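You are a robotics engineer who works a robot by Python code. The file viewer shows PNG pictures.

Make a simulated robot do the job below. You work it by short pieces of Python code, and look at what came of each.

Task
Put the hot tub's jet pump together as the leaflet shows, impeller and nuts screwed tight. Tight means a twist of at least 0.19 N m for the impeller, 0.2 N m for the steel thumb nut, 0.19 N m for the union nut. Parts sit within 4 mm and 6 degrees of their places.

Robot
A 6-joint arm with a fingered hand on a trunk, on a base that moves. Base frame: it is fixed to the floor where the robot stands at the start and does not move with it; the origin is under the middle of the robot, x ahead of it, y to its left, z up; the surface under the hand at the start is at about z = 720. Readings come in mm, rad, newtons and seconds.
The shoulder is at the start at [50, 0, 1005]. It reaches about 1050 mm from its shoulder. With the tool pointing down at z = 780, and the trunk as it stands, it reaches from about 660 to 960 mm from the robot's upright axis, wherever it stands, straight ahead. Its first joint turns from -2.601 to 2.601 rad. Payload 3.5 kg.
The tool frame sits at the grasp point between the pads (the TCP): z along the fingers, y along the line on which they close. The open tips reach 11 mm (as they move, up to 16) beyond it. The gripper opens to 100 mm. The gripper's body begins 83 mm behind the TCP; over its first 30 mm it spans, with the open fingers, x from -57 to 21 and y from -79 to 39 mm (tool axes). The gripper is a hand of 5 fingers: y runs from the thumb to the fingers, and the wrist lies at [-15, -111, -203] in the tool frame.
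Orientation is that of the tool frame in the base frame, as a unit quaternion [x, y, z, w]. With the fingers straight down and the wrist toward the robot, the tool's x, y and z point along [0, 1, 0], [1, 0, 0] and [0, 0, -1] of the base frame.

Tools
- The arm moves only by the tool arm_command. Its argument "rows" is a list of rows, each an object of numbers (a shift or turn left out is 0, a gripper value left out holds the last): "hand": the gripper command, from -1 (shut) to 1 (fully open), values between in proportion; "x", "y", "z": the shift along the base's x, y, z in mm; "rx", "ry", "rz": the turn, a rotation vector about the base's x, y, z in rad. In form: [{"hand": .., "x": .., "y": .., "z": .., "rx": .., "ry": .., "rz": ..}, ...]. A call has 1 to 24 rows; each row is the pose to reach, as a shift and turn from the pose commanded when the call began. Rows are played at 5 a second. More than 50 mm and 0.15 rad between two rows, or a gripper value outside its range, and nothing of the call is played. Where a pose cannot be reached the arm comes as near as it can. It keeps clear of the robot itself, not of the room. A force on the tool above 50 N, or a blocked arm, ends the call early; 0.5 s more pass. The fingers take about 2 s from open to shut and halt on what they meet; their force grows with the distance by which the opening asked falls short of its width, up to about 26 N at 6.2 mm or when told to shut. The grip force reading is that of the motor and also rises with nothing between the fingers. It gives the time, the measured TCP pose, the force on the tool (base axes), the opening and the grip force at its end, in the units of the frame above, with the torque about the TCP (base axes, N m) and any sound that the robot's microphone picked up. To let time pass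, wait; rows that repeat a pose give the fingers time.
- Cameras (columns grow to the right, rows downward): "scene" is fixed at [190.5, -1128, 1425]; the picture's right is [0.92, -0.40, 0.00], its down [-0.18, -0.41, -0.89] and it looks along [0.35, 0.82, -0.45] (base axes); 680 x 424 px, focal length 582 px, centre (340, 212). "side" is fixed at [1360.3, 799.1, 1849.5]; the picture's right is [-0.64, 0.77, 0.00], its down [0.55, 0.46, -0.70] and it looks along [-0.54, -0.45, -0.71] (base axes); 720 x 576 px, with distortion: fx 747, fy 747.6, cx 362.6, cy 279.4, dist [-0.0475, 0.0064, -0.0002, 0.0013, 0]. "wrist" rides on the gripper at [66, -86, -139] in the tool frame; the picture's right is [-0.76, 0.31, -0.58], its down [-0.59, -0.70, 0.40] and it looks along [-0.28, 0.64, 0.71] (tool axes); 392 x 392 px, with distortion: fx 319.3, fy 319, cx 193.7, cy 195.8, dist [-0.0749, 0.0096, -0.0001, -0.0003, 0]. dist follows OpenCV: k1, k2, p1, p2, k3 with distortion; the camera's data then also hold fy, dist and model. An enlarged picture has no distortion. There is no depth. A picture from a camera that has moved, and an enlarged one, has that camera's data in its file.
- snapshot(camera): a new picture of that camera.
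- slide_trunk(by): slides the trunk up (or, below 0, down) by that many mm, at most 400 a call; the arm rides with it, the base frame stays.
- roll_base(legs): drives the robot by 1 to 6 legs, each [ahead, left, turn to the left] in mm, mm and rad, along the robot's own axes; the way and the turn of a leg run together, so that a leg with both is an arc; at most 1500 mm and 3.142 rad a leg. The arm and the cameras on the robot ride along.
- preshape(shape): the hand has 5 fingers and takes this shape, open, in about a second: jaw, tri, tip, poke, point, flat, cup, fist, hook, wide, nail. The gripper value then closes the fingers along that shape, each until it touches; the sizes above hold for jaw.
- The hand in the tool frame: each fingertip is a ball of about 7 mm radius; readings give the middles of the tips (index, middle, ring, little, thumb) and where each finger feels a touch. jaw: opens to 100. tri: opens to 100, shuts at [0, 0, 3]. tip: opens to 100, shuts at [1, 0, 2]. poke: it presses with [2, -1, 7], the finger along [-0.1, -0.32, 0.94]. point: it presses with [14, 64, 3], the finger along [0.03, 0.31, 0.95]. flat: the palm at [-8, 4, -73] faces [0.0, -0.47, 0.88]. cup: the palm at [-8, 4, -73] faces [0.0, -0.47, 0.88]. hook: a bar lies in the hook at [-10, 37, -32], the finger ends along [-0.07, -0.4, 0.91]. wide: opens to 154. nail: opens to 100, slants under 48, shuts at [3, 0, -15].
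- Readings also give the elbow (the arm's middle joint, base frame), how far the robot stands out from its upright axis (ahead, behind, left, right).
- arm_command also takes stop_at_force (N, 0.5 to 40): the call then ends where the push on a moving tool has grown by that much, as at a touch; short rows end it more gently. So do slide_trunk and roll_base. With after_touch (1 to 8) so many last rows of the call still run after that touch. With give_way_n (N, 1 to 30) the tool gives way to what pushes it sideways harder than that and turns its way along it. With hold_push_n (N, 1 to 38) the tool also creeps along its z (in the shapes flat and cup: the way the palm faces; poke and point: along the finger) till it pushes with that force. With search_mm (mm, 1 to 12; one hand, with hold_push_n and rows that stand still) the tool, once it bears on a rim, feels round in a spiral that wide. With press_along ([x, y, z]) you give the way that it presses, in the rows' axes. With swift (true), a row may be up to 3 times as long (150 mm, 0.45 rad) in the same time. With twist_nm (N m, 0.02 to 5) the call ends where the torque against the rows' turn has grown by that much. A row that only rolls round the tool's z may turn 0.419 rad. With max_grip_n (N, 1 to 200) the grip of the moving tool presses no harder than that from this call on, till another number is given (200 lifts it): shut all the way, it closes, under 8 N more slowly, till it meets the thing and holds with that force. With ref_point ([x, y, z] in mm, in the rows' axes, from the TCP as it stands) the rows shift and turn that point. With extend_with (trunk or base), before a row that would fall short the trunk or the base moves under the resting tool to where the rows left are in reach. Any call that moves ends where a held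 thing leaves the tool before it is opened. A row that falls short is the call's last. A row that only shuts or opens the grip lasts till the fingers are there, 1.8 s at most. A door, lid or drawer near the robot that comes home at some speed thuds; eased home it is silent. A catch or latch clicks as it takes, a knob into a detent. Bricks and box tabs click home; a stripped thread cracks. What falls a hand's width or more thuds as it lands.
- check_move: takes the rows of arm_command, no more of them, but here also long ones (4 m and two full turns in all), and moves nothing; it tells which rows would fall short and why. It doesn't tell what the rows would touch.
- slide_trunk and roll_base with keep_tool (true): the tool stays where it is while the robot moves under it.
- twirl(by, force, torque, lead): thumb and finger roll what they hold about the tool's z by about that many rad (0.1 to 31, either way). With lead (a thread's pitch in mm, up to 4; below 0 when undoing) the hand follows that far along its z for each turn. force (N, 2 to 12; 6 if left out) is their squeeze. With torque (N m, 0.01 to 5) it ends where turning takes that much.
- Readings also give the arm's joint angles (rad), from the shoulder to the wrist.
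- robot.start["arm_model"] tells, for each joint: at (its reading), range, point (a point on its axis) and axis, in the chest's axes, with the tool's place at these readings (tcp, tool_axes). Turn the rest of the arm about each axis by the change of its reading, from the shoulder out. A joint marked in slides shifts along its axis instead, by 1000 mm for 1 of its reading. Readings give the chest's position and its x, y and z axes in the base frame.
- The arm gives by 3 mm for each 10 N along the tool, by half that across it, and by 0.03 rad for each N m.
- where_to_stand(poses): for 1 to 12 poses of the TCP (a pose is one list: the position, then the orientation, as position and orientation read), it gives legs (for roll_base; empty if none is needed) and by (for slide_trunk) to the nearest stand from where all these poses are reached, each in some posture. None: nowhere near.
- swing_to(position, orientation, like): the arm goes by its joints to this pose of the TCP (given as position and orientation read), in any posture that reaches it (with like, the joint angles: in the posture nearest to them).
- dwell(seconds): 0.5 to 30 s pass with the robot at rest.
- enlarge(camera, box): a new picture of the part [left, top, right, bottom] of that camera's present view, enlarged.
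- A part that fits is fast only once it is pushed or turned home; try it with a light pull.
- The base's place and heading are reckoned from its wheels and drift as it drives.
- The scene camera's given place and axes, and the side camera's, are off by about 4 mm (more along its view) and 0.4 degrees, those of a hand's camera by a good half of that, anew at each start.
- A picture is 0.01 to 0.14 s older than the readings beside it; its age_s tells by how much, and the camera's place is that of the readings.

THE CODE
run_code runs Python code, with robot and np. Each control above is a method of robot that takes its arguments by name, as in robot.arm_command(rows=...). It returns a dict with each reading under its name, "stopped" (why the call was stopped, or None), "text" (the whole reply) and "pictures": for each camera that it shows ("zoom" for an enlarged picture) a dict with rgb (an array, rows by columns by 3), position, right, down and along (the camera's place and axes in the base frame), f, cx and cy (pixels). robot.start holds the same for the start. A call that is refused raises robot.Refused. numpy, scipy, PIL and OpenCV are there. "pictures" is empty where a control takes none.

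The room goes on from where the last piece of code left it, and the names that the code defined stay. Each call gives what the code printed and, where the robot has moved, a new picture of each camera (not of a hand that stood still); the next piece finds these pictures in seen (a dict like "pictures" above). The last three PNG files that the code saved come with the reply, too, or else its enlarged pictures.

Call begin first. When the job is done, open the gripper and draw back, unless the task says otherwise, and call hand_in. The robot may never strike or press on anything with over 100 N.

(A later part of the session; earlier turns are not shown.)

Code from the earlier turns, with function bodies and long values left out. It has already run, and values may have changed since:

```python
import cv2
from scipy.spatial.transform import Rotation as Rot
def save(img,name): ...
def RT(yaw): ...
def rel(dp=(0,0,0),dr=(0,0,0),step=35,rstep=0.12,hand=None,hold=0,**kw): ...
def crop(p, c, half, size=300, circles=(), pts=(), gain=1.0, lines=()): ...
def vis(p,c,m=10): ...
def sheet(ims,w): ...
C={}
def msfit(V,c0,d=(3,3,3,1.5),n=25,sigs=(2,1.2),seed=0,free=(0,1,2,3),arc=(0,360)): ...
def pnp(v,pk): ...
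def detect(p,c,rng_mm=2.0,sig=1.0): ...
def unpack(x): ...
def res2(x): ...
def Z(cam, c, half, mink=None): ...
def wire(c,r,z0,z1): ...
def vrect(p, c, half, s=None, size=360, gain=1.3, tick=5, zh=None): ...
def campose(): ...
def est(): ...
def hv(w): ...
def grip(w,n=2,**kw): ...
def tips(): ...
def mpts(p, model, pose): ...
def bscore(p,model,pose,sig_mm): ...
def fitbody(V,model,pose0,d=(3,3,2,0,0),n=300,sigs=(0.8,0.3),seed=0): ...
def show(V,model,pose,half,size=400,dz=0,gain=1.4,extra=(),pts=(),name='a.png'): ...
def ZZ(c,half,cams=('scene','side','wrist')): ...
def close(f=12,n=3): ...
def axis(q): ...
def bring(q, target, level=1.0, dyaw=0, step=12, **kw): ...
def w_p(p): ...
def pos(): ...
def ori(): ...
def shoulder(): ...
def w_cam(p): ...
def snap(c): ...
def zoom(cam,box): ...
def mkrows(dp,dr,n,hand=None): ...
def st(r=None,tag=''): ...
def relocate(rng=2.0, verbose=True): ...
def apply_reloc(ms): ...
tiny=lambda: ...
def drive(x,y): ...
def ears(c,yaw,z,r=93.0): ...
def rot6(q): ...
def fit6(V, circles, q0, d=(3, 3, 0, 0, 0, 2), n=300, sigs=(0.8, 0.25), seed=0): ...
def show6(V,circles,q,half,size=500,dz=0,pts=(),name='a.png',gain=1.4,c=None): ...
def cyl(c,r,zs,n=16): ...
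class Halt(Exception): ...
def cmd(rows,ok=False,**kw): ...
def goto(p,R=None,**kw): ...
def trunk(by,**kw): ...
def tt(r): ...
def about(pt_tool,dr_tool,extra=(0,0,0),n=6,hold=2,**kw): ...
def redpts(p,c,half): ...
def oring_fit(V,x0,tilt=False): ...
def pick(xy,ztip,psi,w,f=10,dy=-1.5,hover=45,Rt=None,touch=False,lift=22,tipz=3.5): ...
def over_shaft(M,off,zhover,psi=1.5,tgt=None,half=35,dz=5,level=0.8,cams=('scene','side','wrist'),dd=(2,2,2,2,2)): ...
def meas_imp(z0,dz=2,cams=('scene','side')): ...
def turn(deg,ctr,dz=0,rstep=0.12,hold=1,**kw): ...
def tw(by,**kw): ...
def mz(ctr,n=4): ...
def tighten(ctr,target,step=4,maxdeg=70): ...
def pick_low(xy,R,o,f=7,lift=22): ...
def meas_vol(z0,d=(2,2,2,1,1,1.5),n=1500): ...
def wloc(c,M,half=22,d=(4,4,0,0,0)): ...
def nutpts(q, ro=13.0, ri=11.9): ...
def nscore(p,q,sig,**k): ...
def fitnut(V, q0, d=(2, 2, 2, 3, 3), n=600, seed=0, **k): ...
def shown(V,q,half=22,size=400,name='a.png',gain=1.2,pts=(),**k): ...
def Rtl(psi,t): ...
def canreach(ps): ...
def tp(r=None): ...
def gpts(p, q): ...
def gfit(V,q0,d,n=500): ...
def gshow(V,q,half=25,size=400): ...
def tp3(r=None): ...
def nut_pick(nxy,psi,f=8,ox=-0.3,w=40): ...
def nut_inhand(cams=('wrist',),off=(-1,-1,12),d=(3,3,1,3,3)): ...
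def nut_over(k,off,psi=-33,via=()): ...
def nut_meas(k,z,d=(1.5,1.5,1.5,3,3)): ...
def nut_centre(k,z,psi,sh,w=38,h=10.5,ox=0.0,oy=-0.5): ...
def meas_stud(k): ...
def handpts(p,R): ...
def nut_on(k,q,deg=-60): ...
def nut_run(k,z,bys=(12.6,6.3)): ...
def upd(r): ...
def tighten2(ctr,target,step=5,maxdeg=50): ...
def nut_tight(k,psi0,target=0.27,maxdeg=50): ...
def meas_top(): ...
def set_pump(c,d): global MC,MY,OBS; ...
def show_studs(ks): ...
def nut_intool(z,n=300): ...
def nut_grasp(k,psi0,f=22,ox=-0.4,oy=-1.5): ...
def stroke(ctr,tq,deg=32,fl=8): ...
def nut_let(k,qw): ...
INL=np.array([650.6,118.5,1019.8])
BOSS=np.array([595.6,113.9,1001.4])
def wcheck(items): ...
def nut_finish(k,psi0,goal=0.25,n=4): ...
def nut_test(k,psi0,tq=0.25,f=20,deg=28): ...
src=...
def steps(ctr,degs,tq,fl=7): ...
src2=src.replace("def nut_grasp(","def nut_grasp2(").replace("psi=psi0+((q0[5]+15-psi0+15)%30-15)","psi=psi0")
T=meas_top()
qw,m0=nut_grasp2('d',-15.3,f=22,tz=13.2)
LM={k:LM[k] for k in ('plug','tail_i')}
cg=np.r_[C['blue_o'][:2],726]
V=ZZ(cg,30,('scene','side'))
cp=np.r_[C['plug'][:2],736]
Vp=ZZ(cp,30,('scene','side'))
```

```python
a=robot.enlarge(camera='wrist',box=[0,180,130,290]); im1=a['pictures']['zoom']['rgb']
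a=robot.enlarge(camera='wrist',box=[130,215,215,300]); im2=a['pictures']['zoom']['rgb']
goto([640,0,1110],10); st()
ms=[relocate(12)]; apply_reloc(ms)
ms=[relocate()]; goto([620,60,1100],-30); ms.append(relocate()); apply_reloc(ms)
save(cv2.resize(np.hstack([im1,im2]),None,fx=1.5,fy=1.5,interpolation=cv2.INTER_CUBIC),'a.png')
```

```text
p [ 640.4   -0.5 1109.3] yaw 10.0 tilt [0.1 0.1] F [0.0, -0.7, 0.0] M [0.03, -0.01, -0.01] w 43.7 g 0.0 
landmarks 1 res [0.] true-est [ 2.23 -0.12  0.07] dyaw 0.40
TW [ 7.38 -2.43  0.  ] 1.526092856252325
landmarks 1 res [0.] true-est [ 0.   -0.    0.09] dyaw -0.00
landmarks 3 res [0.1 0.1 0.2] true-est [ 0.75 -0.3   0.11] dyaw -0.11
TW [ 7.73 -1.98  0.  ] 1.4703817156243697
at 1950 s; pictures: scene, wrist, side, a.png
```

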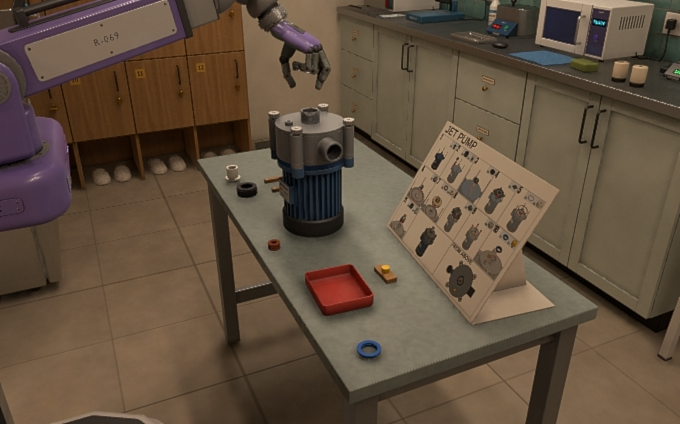

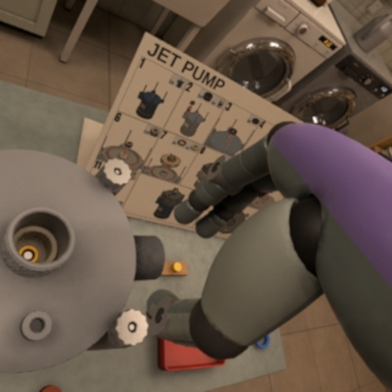

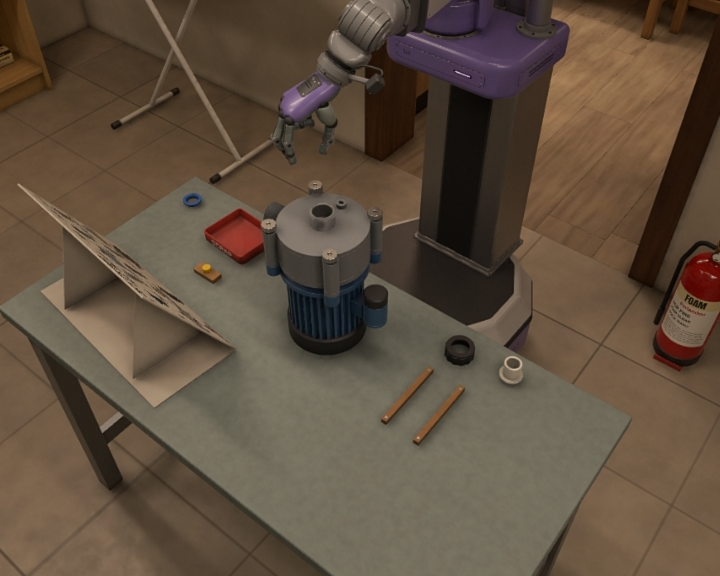

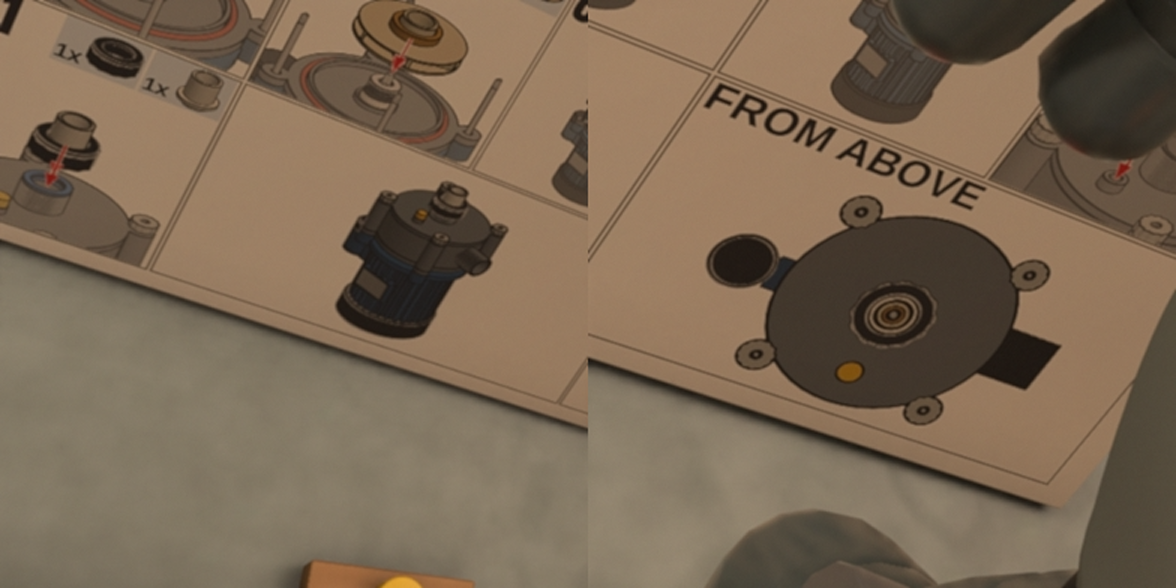

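```python
gxy=C['blue_o'][:2].copy(); grip(60,max_grip_n=200)
goto([600,-200,1060],-30); goto([*gxy,900],-30); goto([*gxy,775],-30,hold=1); st(); tp3()
V=ZZ([*gxy,728],32)
for ro,ri in ((21.5,15.4),(22,15.4),(21.5,14.5),(21.2,15.6)):
    Mg=[('c',ro,9.7),('c',ri,9.7)]; q,s=fitbody(V[:2],Mg,[*gxy,719.8],(1,1,1,0,0),n=100); qw,s2=fitbody(V[2:],Mg,q[:3],(3,3,0,0,0)); print(ro,ri,q,round(s,2),qw[:2]-q[:2],round(s2,2))
Mg=[('c',21.5,9.7),('c',15.4,9.7)]; q,s=fitbody(V[:2],Mg,[*gxy,719.8],(1,1,1,0,0),n=100); qw,s2=fitbody(V[2:],Mg,q[:3],(3,3,0,0,0))
save(np.hstack([show(V[:2],Mg,q,30,dz=7,name=None),show(V[2:],Mg,qw,30,dz=7,name=None)]),'a.png')
```

```text
p [ 564.4 -387.   774.3] yaw -30.0 tilt [-0.2  0.1] F [-0.2, -0.9, -0.8] M [-0.04, 0.01, 0.03] w 60.9 g 0.0 
   tips [[8.4, 37.4, 3.7], [-7.9, 36.7, 4.2], [-0.8, -38.7, 1.8]] touch None g 0.0 z [770.33 769.83 772.54]
21.5 15.4 [ 565.26 -386.17  719.91    0.      0.  ] 0.86 [-2.72  0.75] 0.81
22 15.4 [ 565.11 -386.46  719.95    0.      0.  ] 0.95 [-2.77  1.24] 0.91
21.5 14.5 [ 565.05 -386.54  719.44    0.      0.  ] 0.92 [-2.62  1.37] 0.89
21.2 15.6 [ 565.1  -386.44  720.24    0.      0.  ] 0.75 [-2.67  1.12] 0.69
at 1959 s; pictures: scene, wrist, side, a.png
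```

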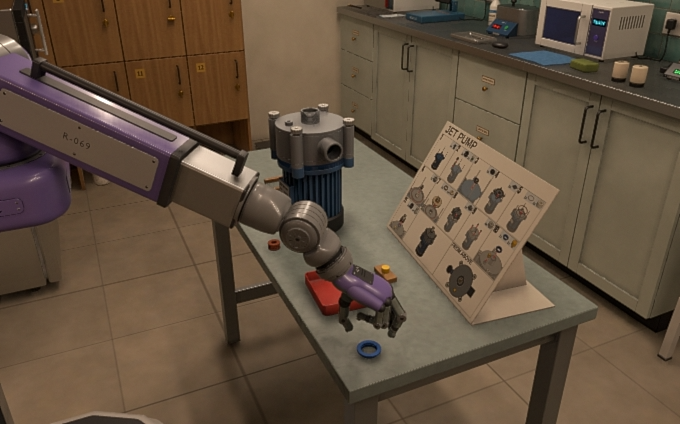

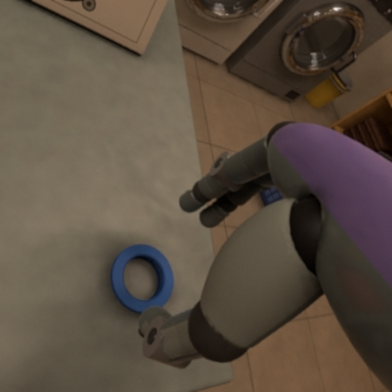

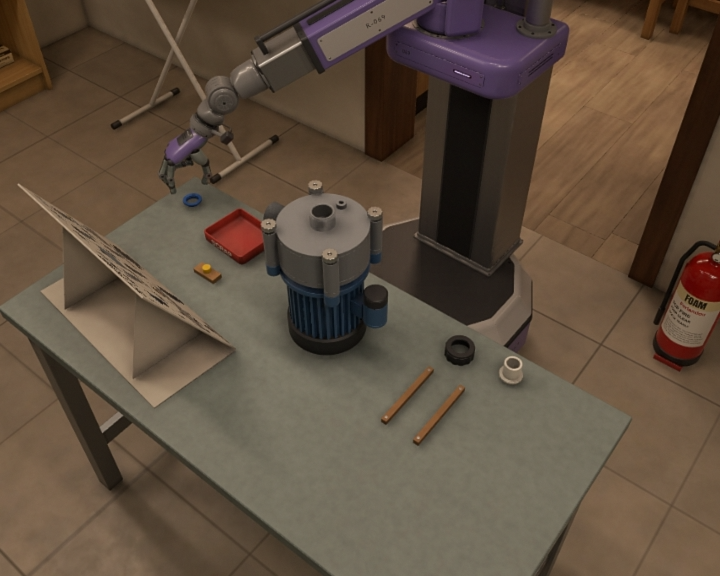

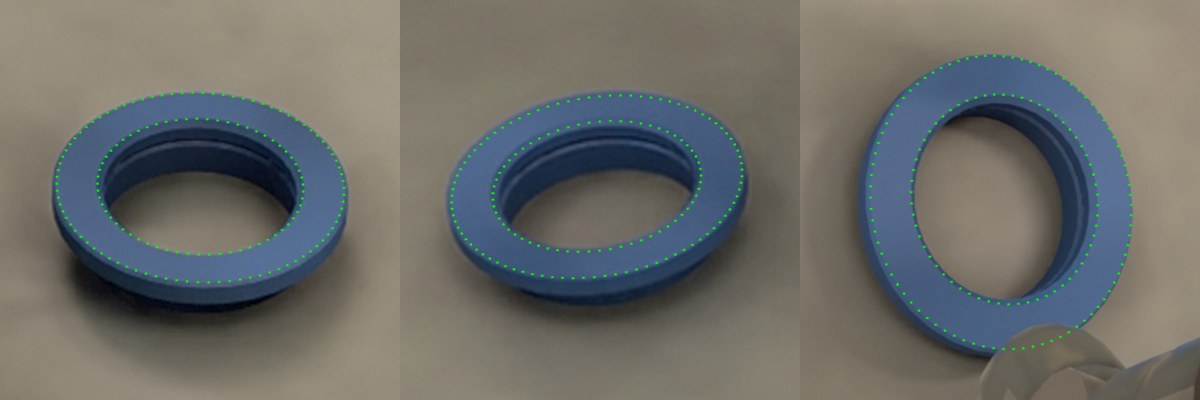

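```python
def low_pick(xy,psi,f,o=(-0.4,-1.5,3.5),push=1.5):
    R=RT(psi); o=np.array(o); p,Rr=est(); r=rel(np.r_[xy,740]-(p+Rr@o),step=8,hold=1)
    p,Rr=est(); d=xy-(p+Rr@o)[:2]; print('corr',d)
    r=rel([0.6*d[0],0.6*d[1],-15],step=1,stop_at_force=1.5,hold=1); cmd([dict()]*3,hold_push_n=push); p,Rr=est(); print('in tool',Rr.T@(np.r_[xy,719.8]-p)); tp3()
    r=cmd([dict(hand=-1)]*9,max_grip_n=f,hold_push_n=push); tp3()
    r=rel([0,0,10],step=2.5,hold=1); tp3()
def inhand(M,off,cams=('scene','side','wrist'),d=(3,3,2,4,4),half=32,dz=7):
    p,R=est(); q0=p+R@np.array(off,float); V=ZZ(q0+[0,0,dz],half,cams); q,s=fitbody(V,M,q0,d); off=R.T@(q[:3]-p); print(q,round(s,2),'in tool',off); show(V,M,q,half,dz=dz); return off
Mg=[('c',21.9,9.6),('c',15.2,9.7),('f',22.1,6.2)]
grip(56); low_pick(qw[:2],-30,5)
rel([0,15,8],step=15); rel([0,-15,-8],step=15,hold=3); tp3()
off=inhand(Mg,(2,-1,12),('scene','side'))
```

```text
corr [-0.53 -0.73]
in tool [-1.64 -1.58 12.63]
   tips [[8.0, 34.8, 4.1], [-7.6, 34.6, 4.0], [0.1, -35.9, 2.7]] touch [None, None, [4.1, -37.0, 12.3]] g 0.1 z [728.19 728.29 729.86]
   tips [[7.3, 22.7, 3.9], [-8.0, 23.7, 4.5], [0.1, -30.0, 2.7]] touch [[6.2, 17.6, 4.3], [-8.5, 20.0, 5.4], [0.0, -24.8, 2.8]] g 4.7 z [727.22 726.65 728.59]
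   tips [[7.3, 22.7, 3.9], [-8.0, 23.7, 4.5], [1.0, -30.6, 3.1]] touch [[6.3, 17.8, 4.4], [-8.1, 18.5, 4.0], [-0.2, -24.3, 3.3]] g 4.1 z [736.74 736.15 737.7 ]
   tips [[9.2, 22.5, 3.1], [-8.0, 23.7, 4.5], [-0.4, -29.9, 3.5]] touch [[6.0, 17.5, 3.9], [-7.1, 17.7, 3.7], [-0.2, -24.9, 2.4]] g 5.1 z [736.6  735.2  736.38]
[ 562.97 -383.55  728.89    0.11   -1.53] 0.82 in tool [ 0.31 -1.56 10.89]
at 1973 s; pictures: scene, wrist, side, a.png
```

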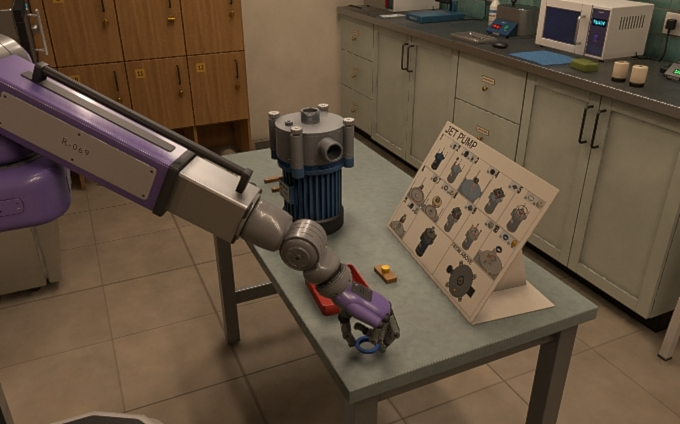

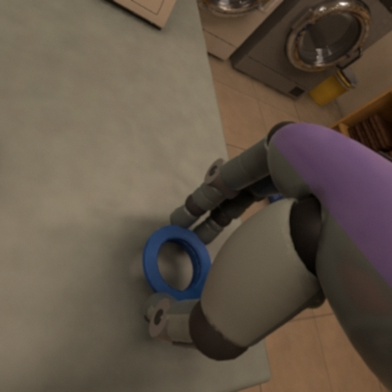

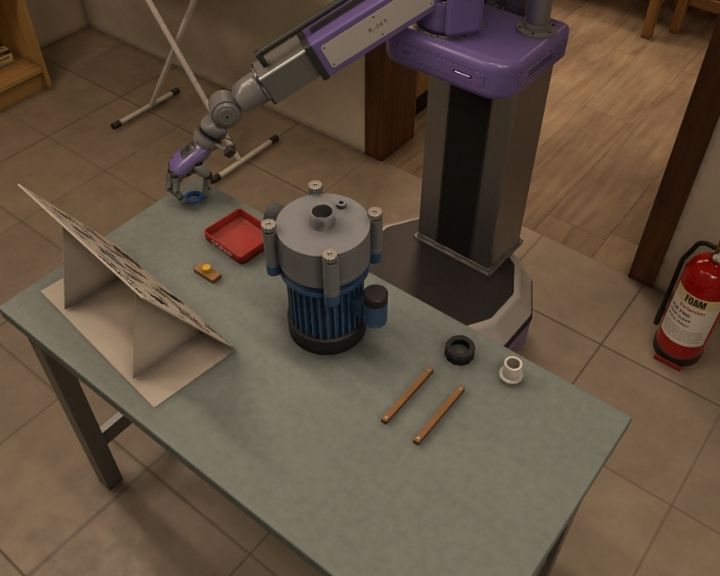

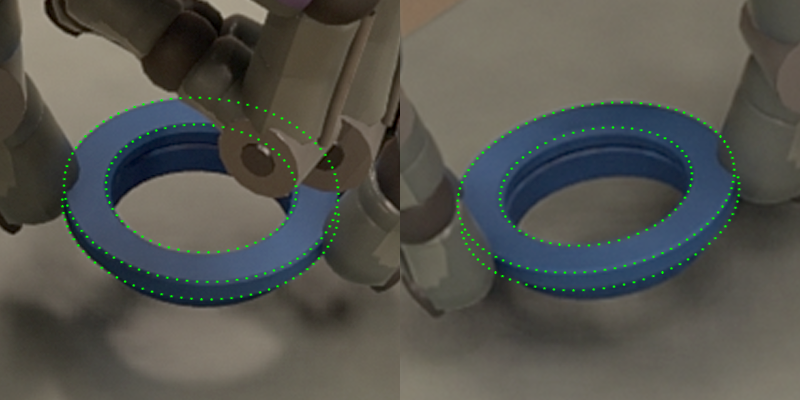

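```python
def meas_inlet():
    global INL,BOSS
    V=ZZ(INL-[0,0,4],34,('scene','side')); qi,s=fitbody(V,[('c',17.8,-0.95)],INL,(2,2,0.5,0,0)); 
    Vb=ZZ(BOSS,16,('scene','side')); qb,s2=fitbody(Vb,[('c',4.3,-0.7),('c',8.6,-0.2)],BOSS,(2,2,0.5,0,0)); print('inlet',qi[:3],round(s,2),'boss',qb[:3],round(s2,2)); return qi[:3],qb[:3]
a,b=meas_inlet(); INL[:2]=a[:2]; BOSS[:2]=b[:2]
def over(M,off,tgt,zh,psi=-33,via=(),half=32,dz=7,level=0.8,gap=3,cams=('scene','side')):
    R=RT(psi)
    for v in via: goto(v[0],v[1],step=18,rstep=0.06,fix=0); tp3()
    goto(np.r_[tgt,zh+30]-R@off,R,step=18,rstep=0.06,fix=0); goto(np.r_[tgt,zh+gap]-R@off,R,step=8,fix=0,hold=1); tp3()
    p,R=est(); q0=p+R@off; V=ZZ(q0+[0,0,dz],half,cams); q,s=fitbody(V,M,q0,(3,3,2.5,4,4),n=800); print('hover',q,round(s,2),'in tool',R.T@(q[:3]-p))
    bring(q[:5],[*tgt,zh],level=level,hold=1)
    return meas(M,tgt,zh,half=half,dz=dz,cams=cams)
def meas(M,tgt,z,d=(1.5,1.5,1.5,3,3),half=32,dz=7,cams=('scene','side')):
    V=ZZ([*tgt,z+dz],half,cams); q,s=fitbody(V,M,[*tgt,z],d,n=600); print('part',q,round(s,2),'err',q[:2]-tgt); st(); show(V,M,q,half,dz=dz,size=450); return q,V
q,V=over(Mg,np.array([-0.5,-3.2,11.3]),INL[:2],1023,via=[([565,-370,800],-30),([600,-250,1070],-30),([640,40,1070],-33)])
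```

```text
inlet [ 650.46  118.26 1019.76] 1.47 boss [ 595.47  113.62 1001.33] 1.03
   tips [[9.2, 22.5, 3.1], [-8.0, 23.7, 4.5], [-0.4, -29.9, 3.5]] touch [[5.7, 16.2, 4.5], [-6.6, 18.2, 4.0], [0.1, -24.8, 3.5]] g 5.2 z [798.01 796.61 797.79]
   tips [[7.8, 22.4, 4.8], [-9.1, 22.9, 3.4], [0.8, -31.2, 2.8]] touch [[5.9, 16.7, 4.1], [-8.2, 18.0, 3.9], [-0.8, -25.3, 2.9]] g 5.2 z [1065.37 1066.79 1067.07]
   tips [[7.8, 22.4, 4.8], [-9.1, 22.9, 3.4], [1.4, -31.5, 3.1]] touch [[5.8, 16.8, 4.5], [-8.3, 18.5, 3.6], [0.7, -24.5, 3.5]] g 4.2 z [1064.72 1066.08 1066.41]
   tips [[7.8, 22.4, 4.8], [-9.3, 23.5, 3.7], [0.7, -30.8, 3.4]] touch [[5.8, 18.2, 4.0], [-7.8, 17.4, 3.8], [-0.6, -23.5, 3.2]] g 3.5 z [1032.08 1033.17 1033.47]
hover [ 650.25  117.   1025.34    0.09    0.73] 0.94 in tool [-2.2  -2.33 11.53]
part [ 651.21  118.65 1022.11    0.19    0.28] 0.96 err [0.75 0.39]
 p [ 655.1  118.9 1035.3] yaw -33.3 tilt [-0.3  0.6] F [-0.1, 0.3, 0.0] M [0.03, 0.0, -0.01] w 36.6 g 3.6
at 1985 s; pictures: scene, wrist, side, a.png
```

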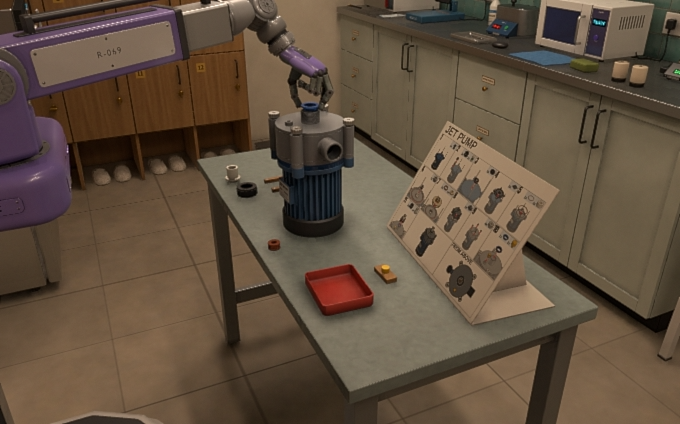

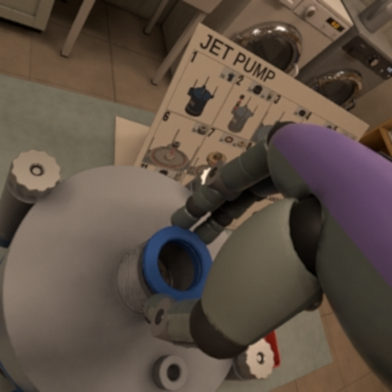

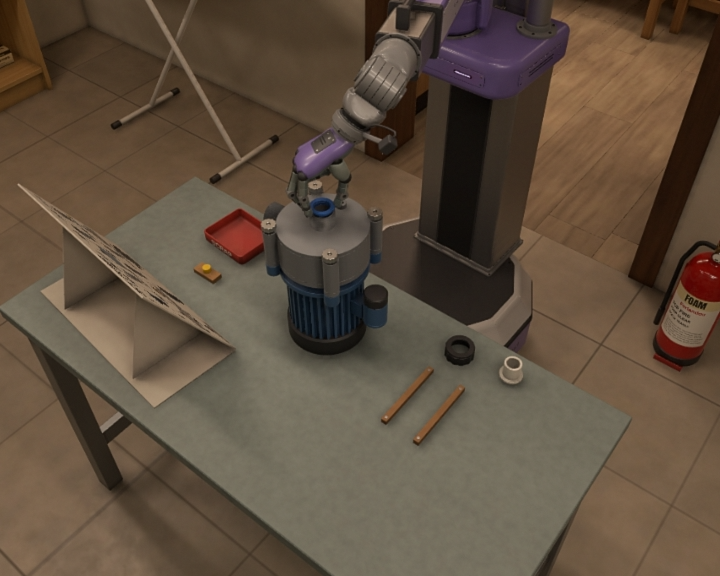

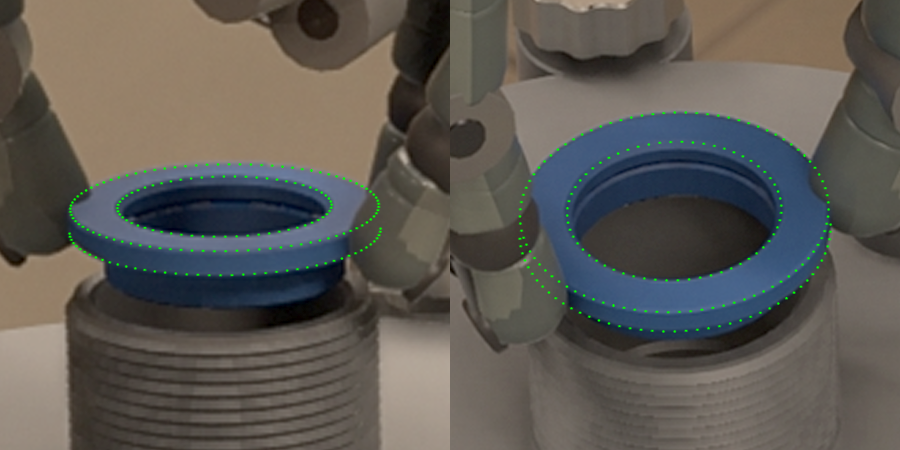

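```python
tgt=INL[:2]; d=(tgt-q[:2])*0.8
r=rel([d[0],d[1],-1],step=2,hold=1)
r=rel([0,0,-9],step=0.7,stop_at_force=2,hold=1); st(); tp3()
q,V=meas(Mg,tgt,1014.5,(1.5,1.5,2.5,3,3))
if q[2]<1016.5:
    cmd([dict(hand=hv(w)) for w in (42,46,50,56,58,58)],ok=True); rel([0,0,35],step=7)
    q,V=meas(Mg,tgt,1014,(1.5,1.5,1.5,3,3))
```

```text
p [ 653.7  117.1 1030.1] yaw -33.3 tilt [0.  0.7] F [-0.5, 1.0, 4.6] M [0.13, 0.03, 0.01] w 19.8 g 5.5 stopped in row 14: the force on the tool changed by as much as was asked; the commanded pose now lies on the row's line, as far along as the tool got
   tips [[7.5, 11.2, 2.8], [-7.2, 11.3, 2.2], [1.1, -17.6, 2.9]] touch [[7.9, 14.9, 8.0], [-8.4, 14.5, 7.6], [-1.2, -19.7, 7.8]] g 5.5 z [1026.37 1026.83 1026.39]
part [ 650.73  116.96 1013.68   -0.46    1.46] 0.8 err [ 0.27 -1.29]
 p [ 653.7  117.1 1030.1] yaw -33.3 tilt [0.  0.7] F [-0.5, 1.0, 4.6] M [0.13, 0.03, 0.01] w 19.8 g 5.5 stopped in row 14: the force on the tool changed by as much as was asked; the commanded pose now lies on the row's line, as far along as the tool got
part [ 650.95  117.06 1013.61    0.15    0.25] 1.02 err [ 0.48 -1.19]
 p [ 653.2  116.6 1064. ] yaw -33.3 tilt [0.  0.4] F [0.0, 0.2, -0.1] M [0.0, 0.01, 0.01] w 57.5 g 0.1
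at 1994 s; pictures: scene, wrist, side, a.png
```

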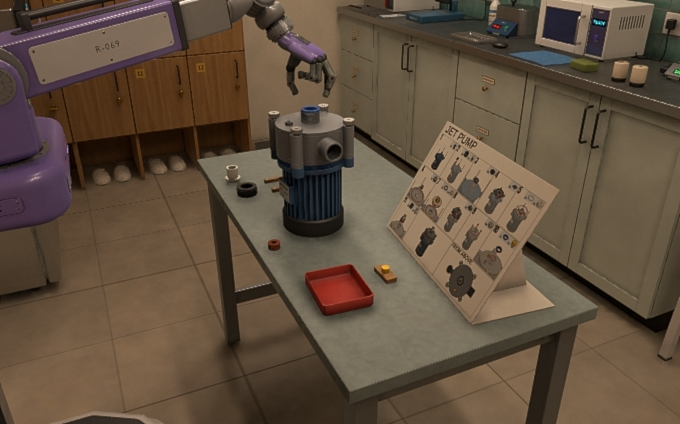

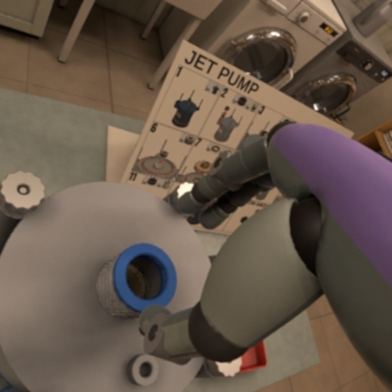

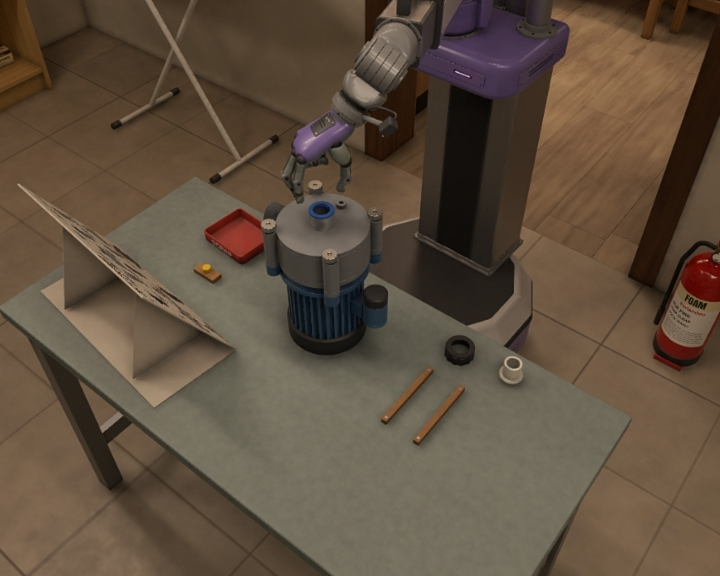

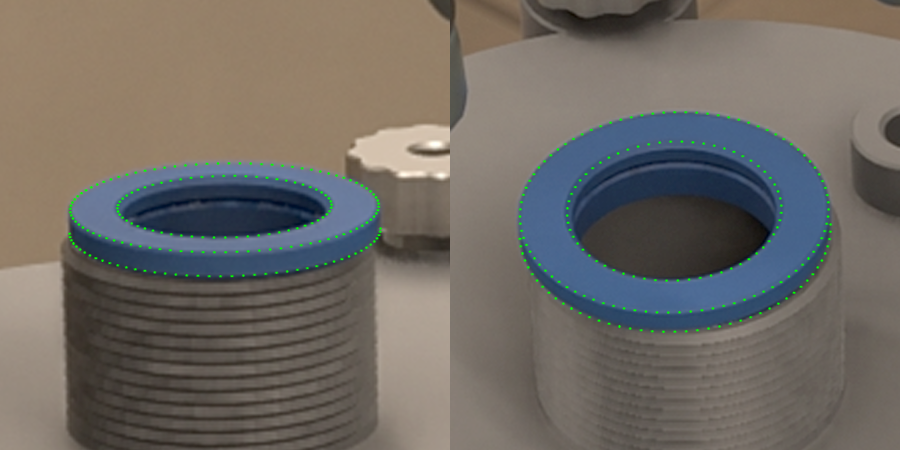

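```python
pxy=C['plug'][:2].copy(); goto([650,60,1080],-25); grip(34,max_grip_n=200); goto([680,-170,1060],-10); goto([690,-176,860],-10); goto([*pxy,780],-10,hold=1); st(); tp3()
Mp=[('c',8.6,11.3),('s',9,1,10),('f',9,0.3)]
V=ZZ([*pxy,738],22); q,s=fitbody(V[:2],Mp,[*pxy,732],(1,1,1,0,0),n=100); qw,s2=fitbody(V[2:],Mp,q[:3],(3,3,0,0,0)); print(q,round(s,2),qw[:2]-q[:2],round(s2,2))
save(np.hstack([show(V[:2],Mp,q,20,dz=5,name=None),show(V[2:],Mp,qw,20,dz=5,name=None)]),'a.png')
```

```text
p [ 706.2 -176.   779. ] yaw -10.4 tilt [-0.1  0.2] F [-0.5, 0.4, -0.9] M [0.0, 0.03, 0.01] w 32.4 g 0.1 
   tips [[9.1, 23.9, 4.0], [-9.1, 24.0, 4.3], [-0.4, -25.2, 3.1]] touch None g 0.1 z [775.37 775.05 776.43]
[ 706.83 -176.    732.12    0.      0.  ] 0.97 [-1.39  0.77] 1.04
at 2006 s; pictures: scene, wrist, side, a.png
```

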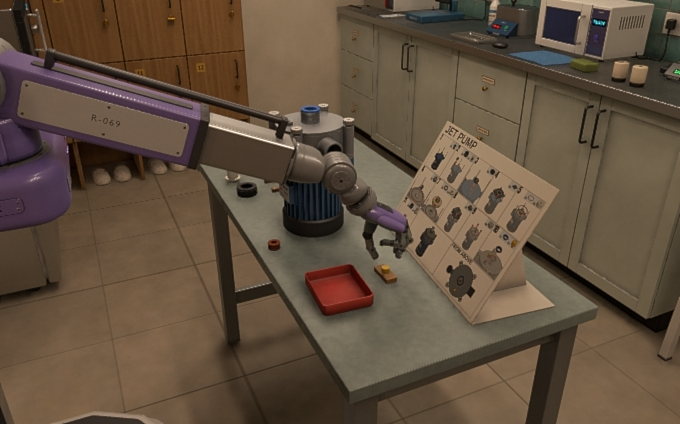

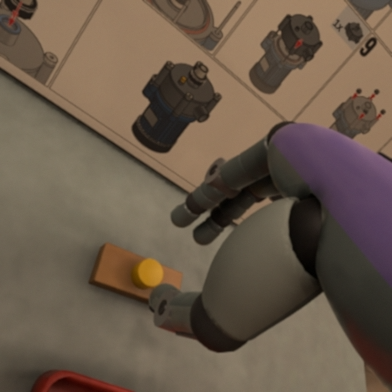

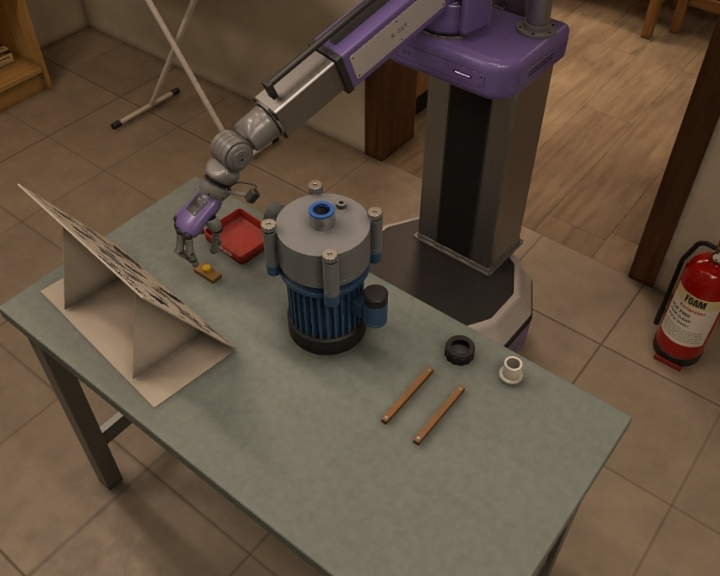

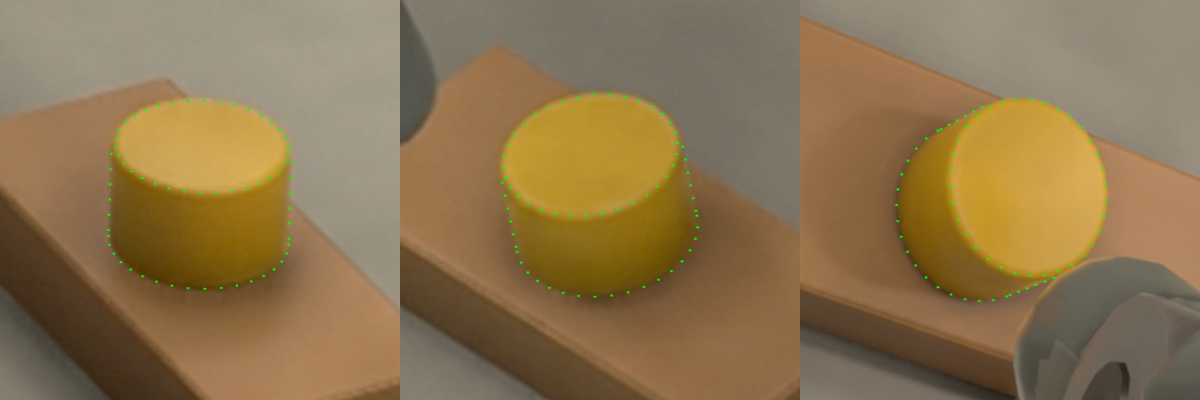

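```python
R=RT(-10); o=np.array([-0.4,-0.5,3.5]); p,Rr=est()
rel(np.r_[qw[:2],752]-(p+Rr@o),Rot.from_matrix(R@Rr.T).as_rotvec(),step=8,hold=1)
p,Rr=est(); d=np.r_[qw[:2],739.8]-(p+Rr@o); r=rel(d*[.7,.7,1],step=1.2,hold=1,stop_at_force=2); print(r['stopped']); tp3()
v=Z('wrist',[*qw[:2],738],22); q2,s=fitbody([v],Mp,qw[:3],(2,2,0,0,0)); p,Rr=campose(); t=Rr.T@(q2[:3]-p); print('in tool',t,s)
if abs(t[0]+0.4)>0.8: rel(Rr@[t[0]+0.4,0,0]*0.8,hold=1)
r=cmd([dict(hand=-1)]*9,max_grip_n=5); tp3(); st()
r=rel([0,0,20],step=1.5,hold=1,stop_at_force=5); tp3(); st()
Mp2=Mp+[('s',3.8,-8,-1.5)]
off=inhand(Mp,(-0.4,-0.5,11.3),('scene','side'),half=24,dz=2)
```

```text
None
   tips [[9.1, 23.9, 4.0], [-9.1, 24.0, 4.3], [-0.4, -25.2, 3.1]] touch None g 0.0 z [740.48 740.1  740.97]
in tool [-1.93 -0.95 12.36] 1.0324681735004857
   tips [[7.9, 12.5, 2.7], [-8.0, 12.6, 5.2], [-0.1, -14.8, 3.4]] touch [[5.0, 7.6, 1.9], [-9.4, 12.5, 11.4], [-0.5, -9.2, 4.0]] g 4.0 z [741.31 738.73 740.38]
 p [ 706.6 -176.9  744.5] yaw -9.9 tilt [0.4 0.2] F [0.35, -0.34, 0.37] M [0.01, -0.01, 0.04] w 11.1 g 4.0 
   tips [[7.1, 11.6, 3.4], [-8.3, 11.8, 4.5], [-0.4, -13.9, 2.9]] touch [[4.4, 8.8, 2.1], [-6.0, 7.6, 3.5], [-0.9, -7.9, 2.8]] g 3.2 z [760.1  758.94 760.4 ]
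 p [ 706.1 -176.4  763.3] yaw -9.9 tilt [0.4 0.2] F [-0.3, 0.8, -0.4] M [0.0, 0.03, 0.0] w 11.2 g 3.2 
[ 708.26 -176.51  751.79    3.94    2.78] 0.86 in tool [ 0.37  0.46 11.61]
at 2016 s; pictures: scene, wrist, side, a.png
```

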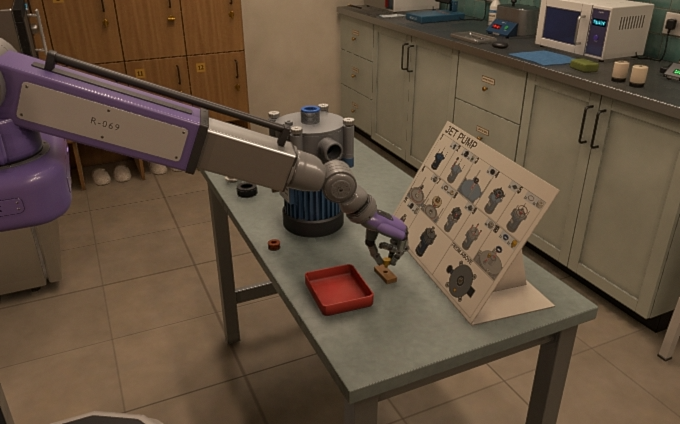

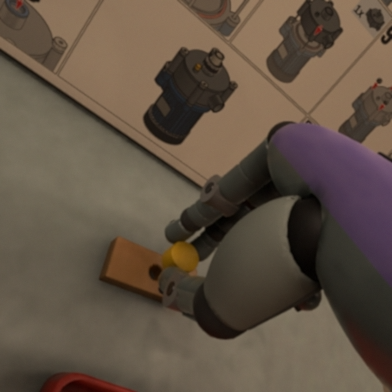

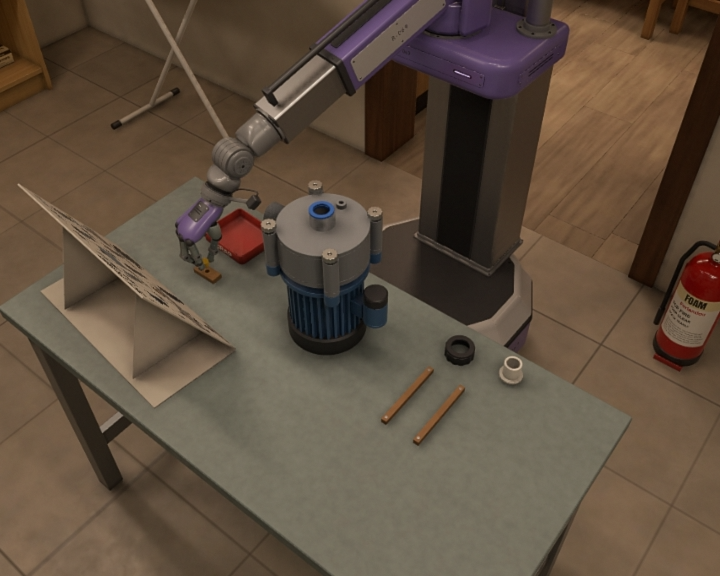

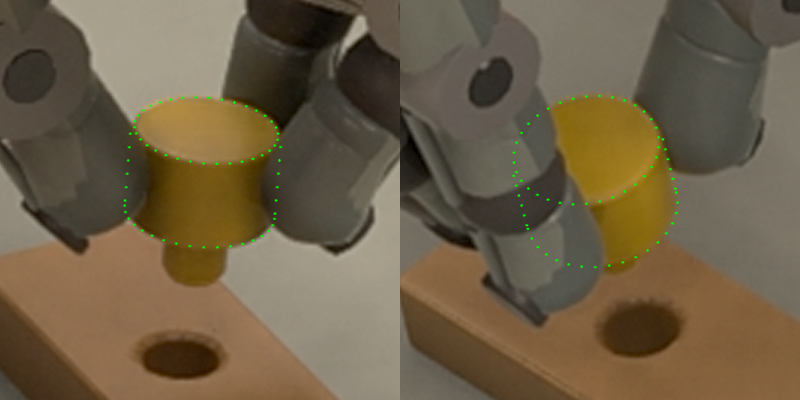

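```python
Mp2=Mp+[('s',3.75,-7,-2),('f',3.4,-7.9)]
via=[([690,-176,860],-10),([680,-170,1060],-10),([600,60,1075],-45)]
print(canreach([(p,RT(y)) for p,y in via]+[([*BOSS[:2],1055],RT(-50)),([*BOSS[:2],1010],RT(-50))])[:80])
q,V=over(Mp2,np.array([-0.5,-0.8,11.6]),BOSS[:2],1013,psi=-50,via=via,half=22,dz=1,level=0.9)
```

```text
every row is in reach
fingertips at the last pose, as now bent (base frame): [[6
   tips [[8.1, 13.3, 3.7], [-8.3, 11.8, 4.5], [-0.4, -13.9, 2.9]] touch [None, [-5.8, 7.9, 3.8], [-1.3, -8.0, 3.1]] g 3.1 z [855.59 854.83 856.51]
   tips [[9.4, 13.1, 2.4], [-8.3, 11.8, 4.5], [-0.4, -13.5, 2.6]] touch [[5.0, 8.6, 2.2], [-6.1, 7.7, 4.4], [0.0, -8.3, 2.5]] g 3.0 z [1057.97 1055.9  1057.92]
   tips [[8.5, 11.9, 2.9], [-7.5, 10.2, 5.0], [-0.4, -13.5, 2.6]] touch [[4.8, 8.0, 2.4], [-5.5, 7.8, 5.7], [0.2, -8.9, 4.5]] g 3.8 z [1072.25 1070.16 1072.49]
   tips [[8.5, 11.9, 2.9], [-7.5, 10.2, 5.0], [-0.4, -13.5, 2.6]] touch [[4.7, 8.3, 2.9], [-4.8, 6.9, 5.2], [-0.5, -10.1, 2.8]] g 3.8 z [1025.25 1023.07 1025.45]
hover [ 596.81  111.7  1015.62    2.57   -2.67] 0.9 in tool [-0.83 -0.19 12.46]
part [ 595.51  113.48 1012.92    0.35   -0.87] 0.91 err [ 0.05 -0.14]
 p [ 594.8  113.6 1024.6] yaw -49.7 tilt [ 2.2 -2.3] F [0.7, -0.3, 0.2] M [-0.02, -0.02, 0.02] w 8.8 g 3.7
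at 2028 s; pictures: scene, wrist, side, a.png
```

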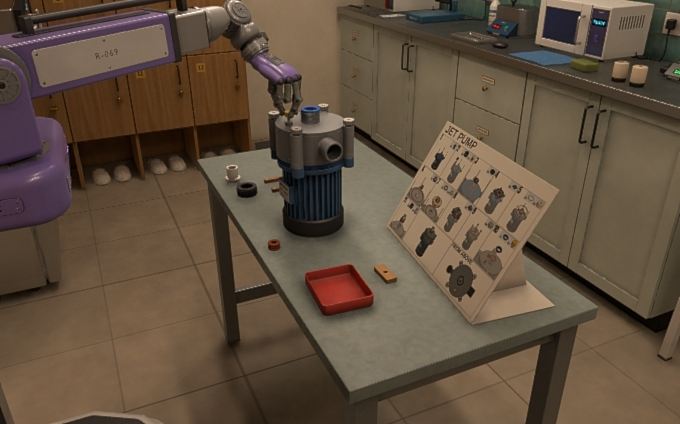

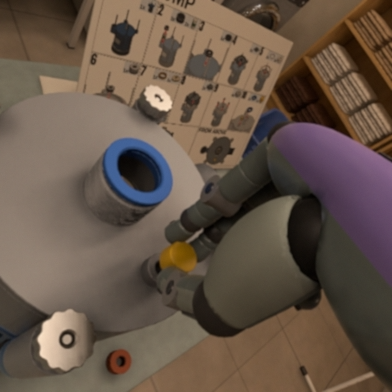

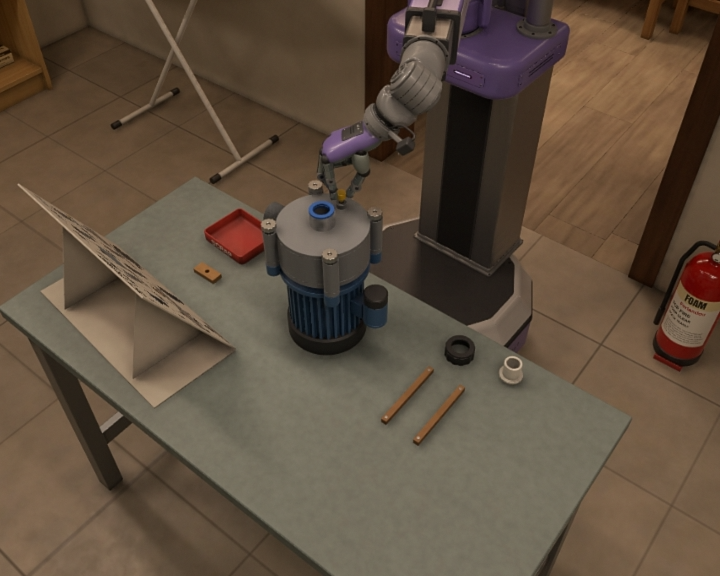

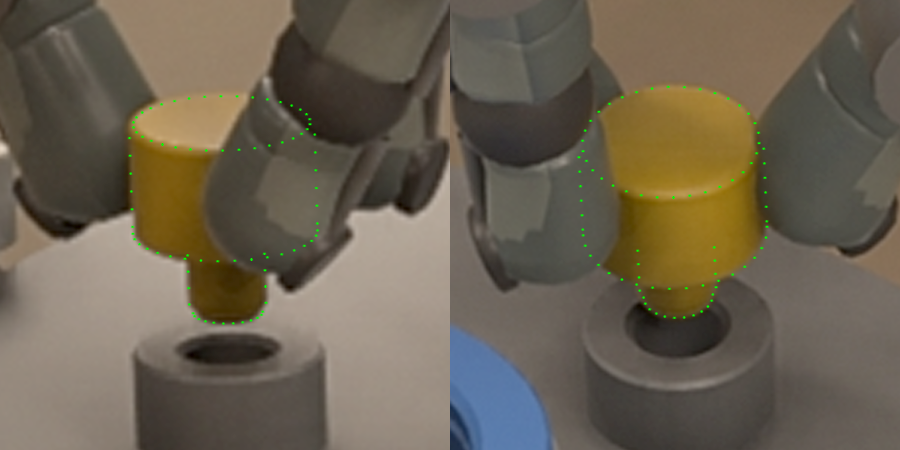

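```python
tgt=BOSS[:2]
r=rel([0,0,-13],step=0.7,stop_at_force=2,hold=1); st(); tp3()
q,V=meas(Mp,tgt,1003,(1.5,1.5,4,3,3),half=22,dz=1)
```

```text
SOUND heard: snap
 p [ 593.8  115.1 1013.2] yaw -49.7 tilt [ 2.2 -2.3] F [-1.3, -1.7, -0.7] M [-0.06, 0.06, 0.0] w 9.3 g 3.2 heard: snap| stopped in row 19: the force on the tool changed by as much as was asked; the commanded pose now lies on the row's line, as far along as the tool got
   tips [[9.1, 10.3, 3.0], [-9.0, 7.6, 3.2], [0.8, -11.0, 1.2]] touch [[6.6, 8.2, 2.9], [-5.5, 7.3, 6.0], [0.2, -7.5, 2.1]] g 3.2 z [1010.53 1010.13 1011.12]
part [ 594.87  111.86 1001.12    4.18    4.69] 0.75 err [-0.59 -1.77]
 p [ 593.8  115.1 1013.2] yaw -49.7 tilt [ 2.2 -2.3] F [-1.3, -1.7, -0.7] M [-0.06, 0.06, 0.0] w 9.3 g 3.2 heard: snap| stopped in row 19: the force on the tool changed by as much as was asked; the commanded pose now lies on the row's line, as far along as the tool got
at 2032 s; pictures: scene, wrist, side, a.png
```

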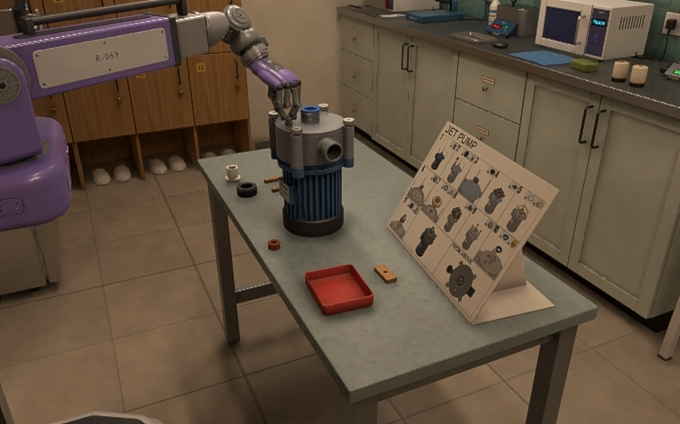

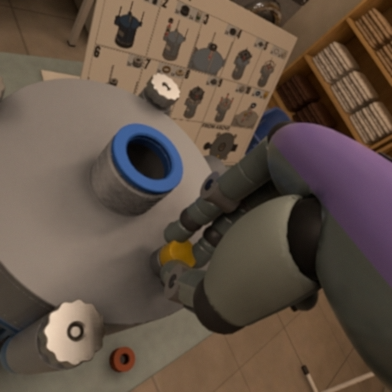

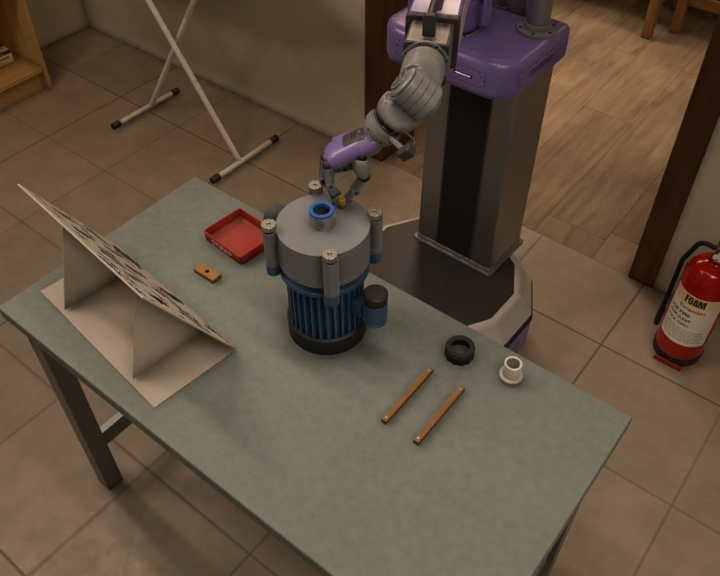

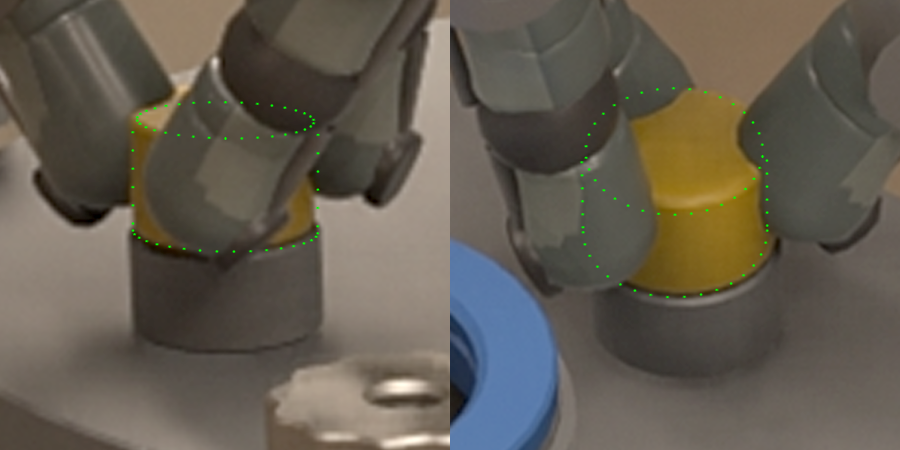

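```python
cmd([dict(hand=hv(w)) for w in (18,24,28,28)],ok=True); rel([0,0,50],step=7); goto([590,60,1090],-30)
q,V=meas(Mp,tgt,1001.5,(1,1,1.5,2,2),half=22,dz=1); im=show(V,Mp,q,22,dz=1,name=None)
qg,Vg=meas(Mg,INL[:2],1013.7); save(np.vstack([im,show(Vg,Mg,qg,32,dz=3,name=None)]),'a.png')
```

```text
part [ 595.38  113.77 1001.65    0.88   -0.46] 1.15 err [-0.09  0.15]
 p [ 589.5   59.6 1090.3] yaw -30.0 tilt [-0.1  0.2] F [-0.2, 0.9, 0.3] M [0.0, 0.0, 0.0] w 26.7 g 0.1 
part [ 650.9   117.03 1013.59    0.11    0.17] 1.08 err [ 0.44 -1.22]
 p [ 589.5   59.6 1090.3] yaw -30.0 tilt [-0.1  0.2] F [-0.2, 0.9, 0.3] M [0.0, 0.0, 0.0] w 26.7 g 0.1
at 2038 s; pictures: scene, wrist, side, a.png
```

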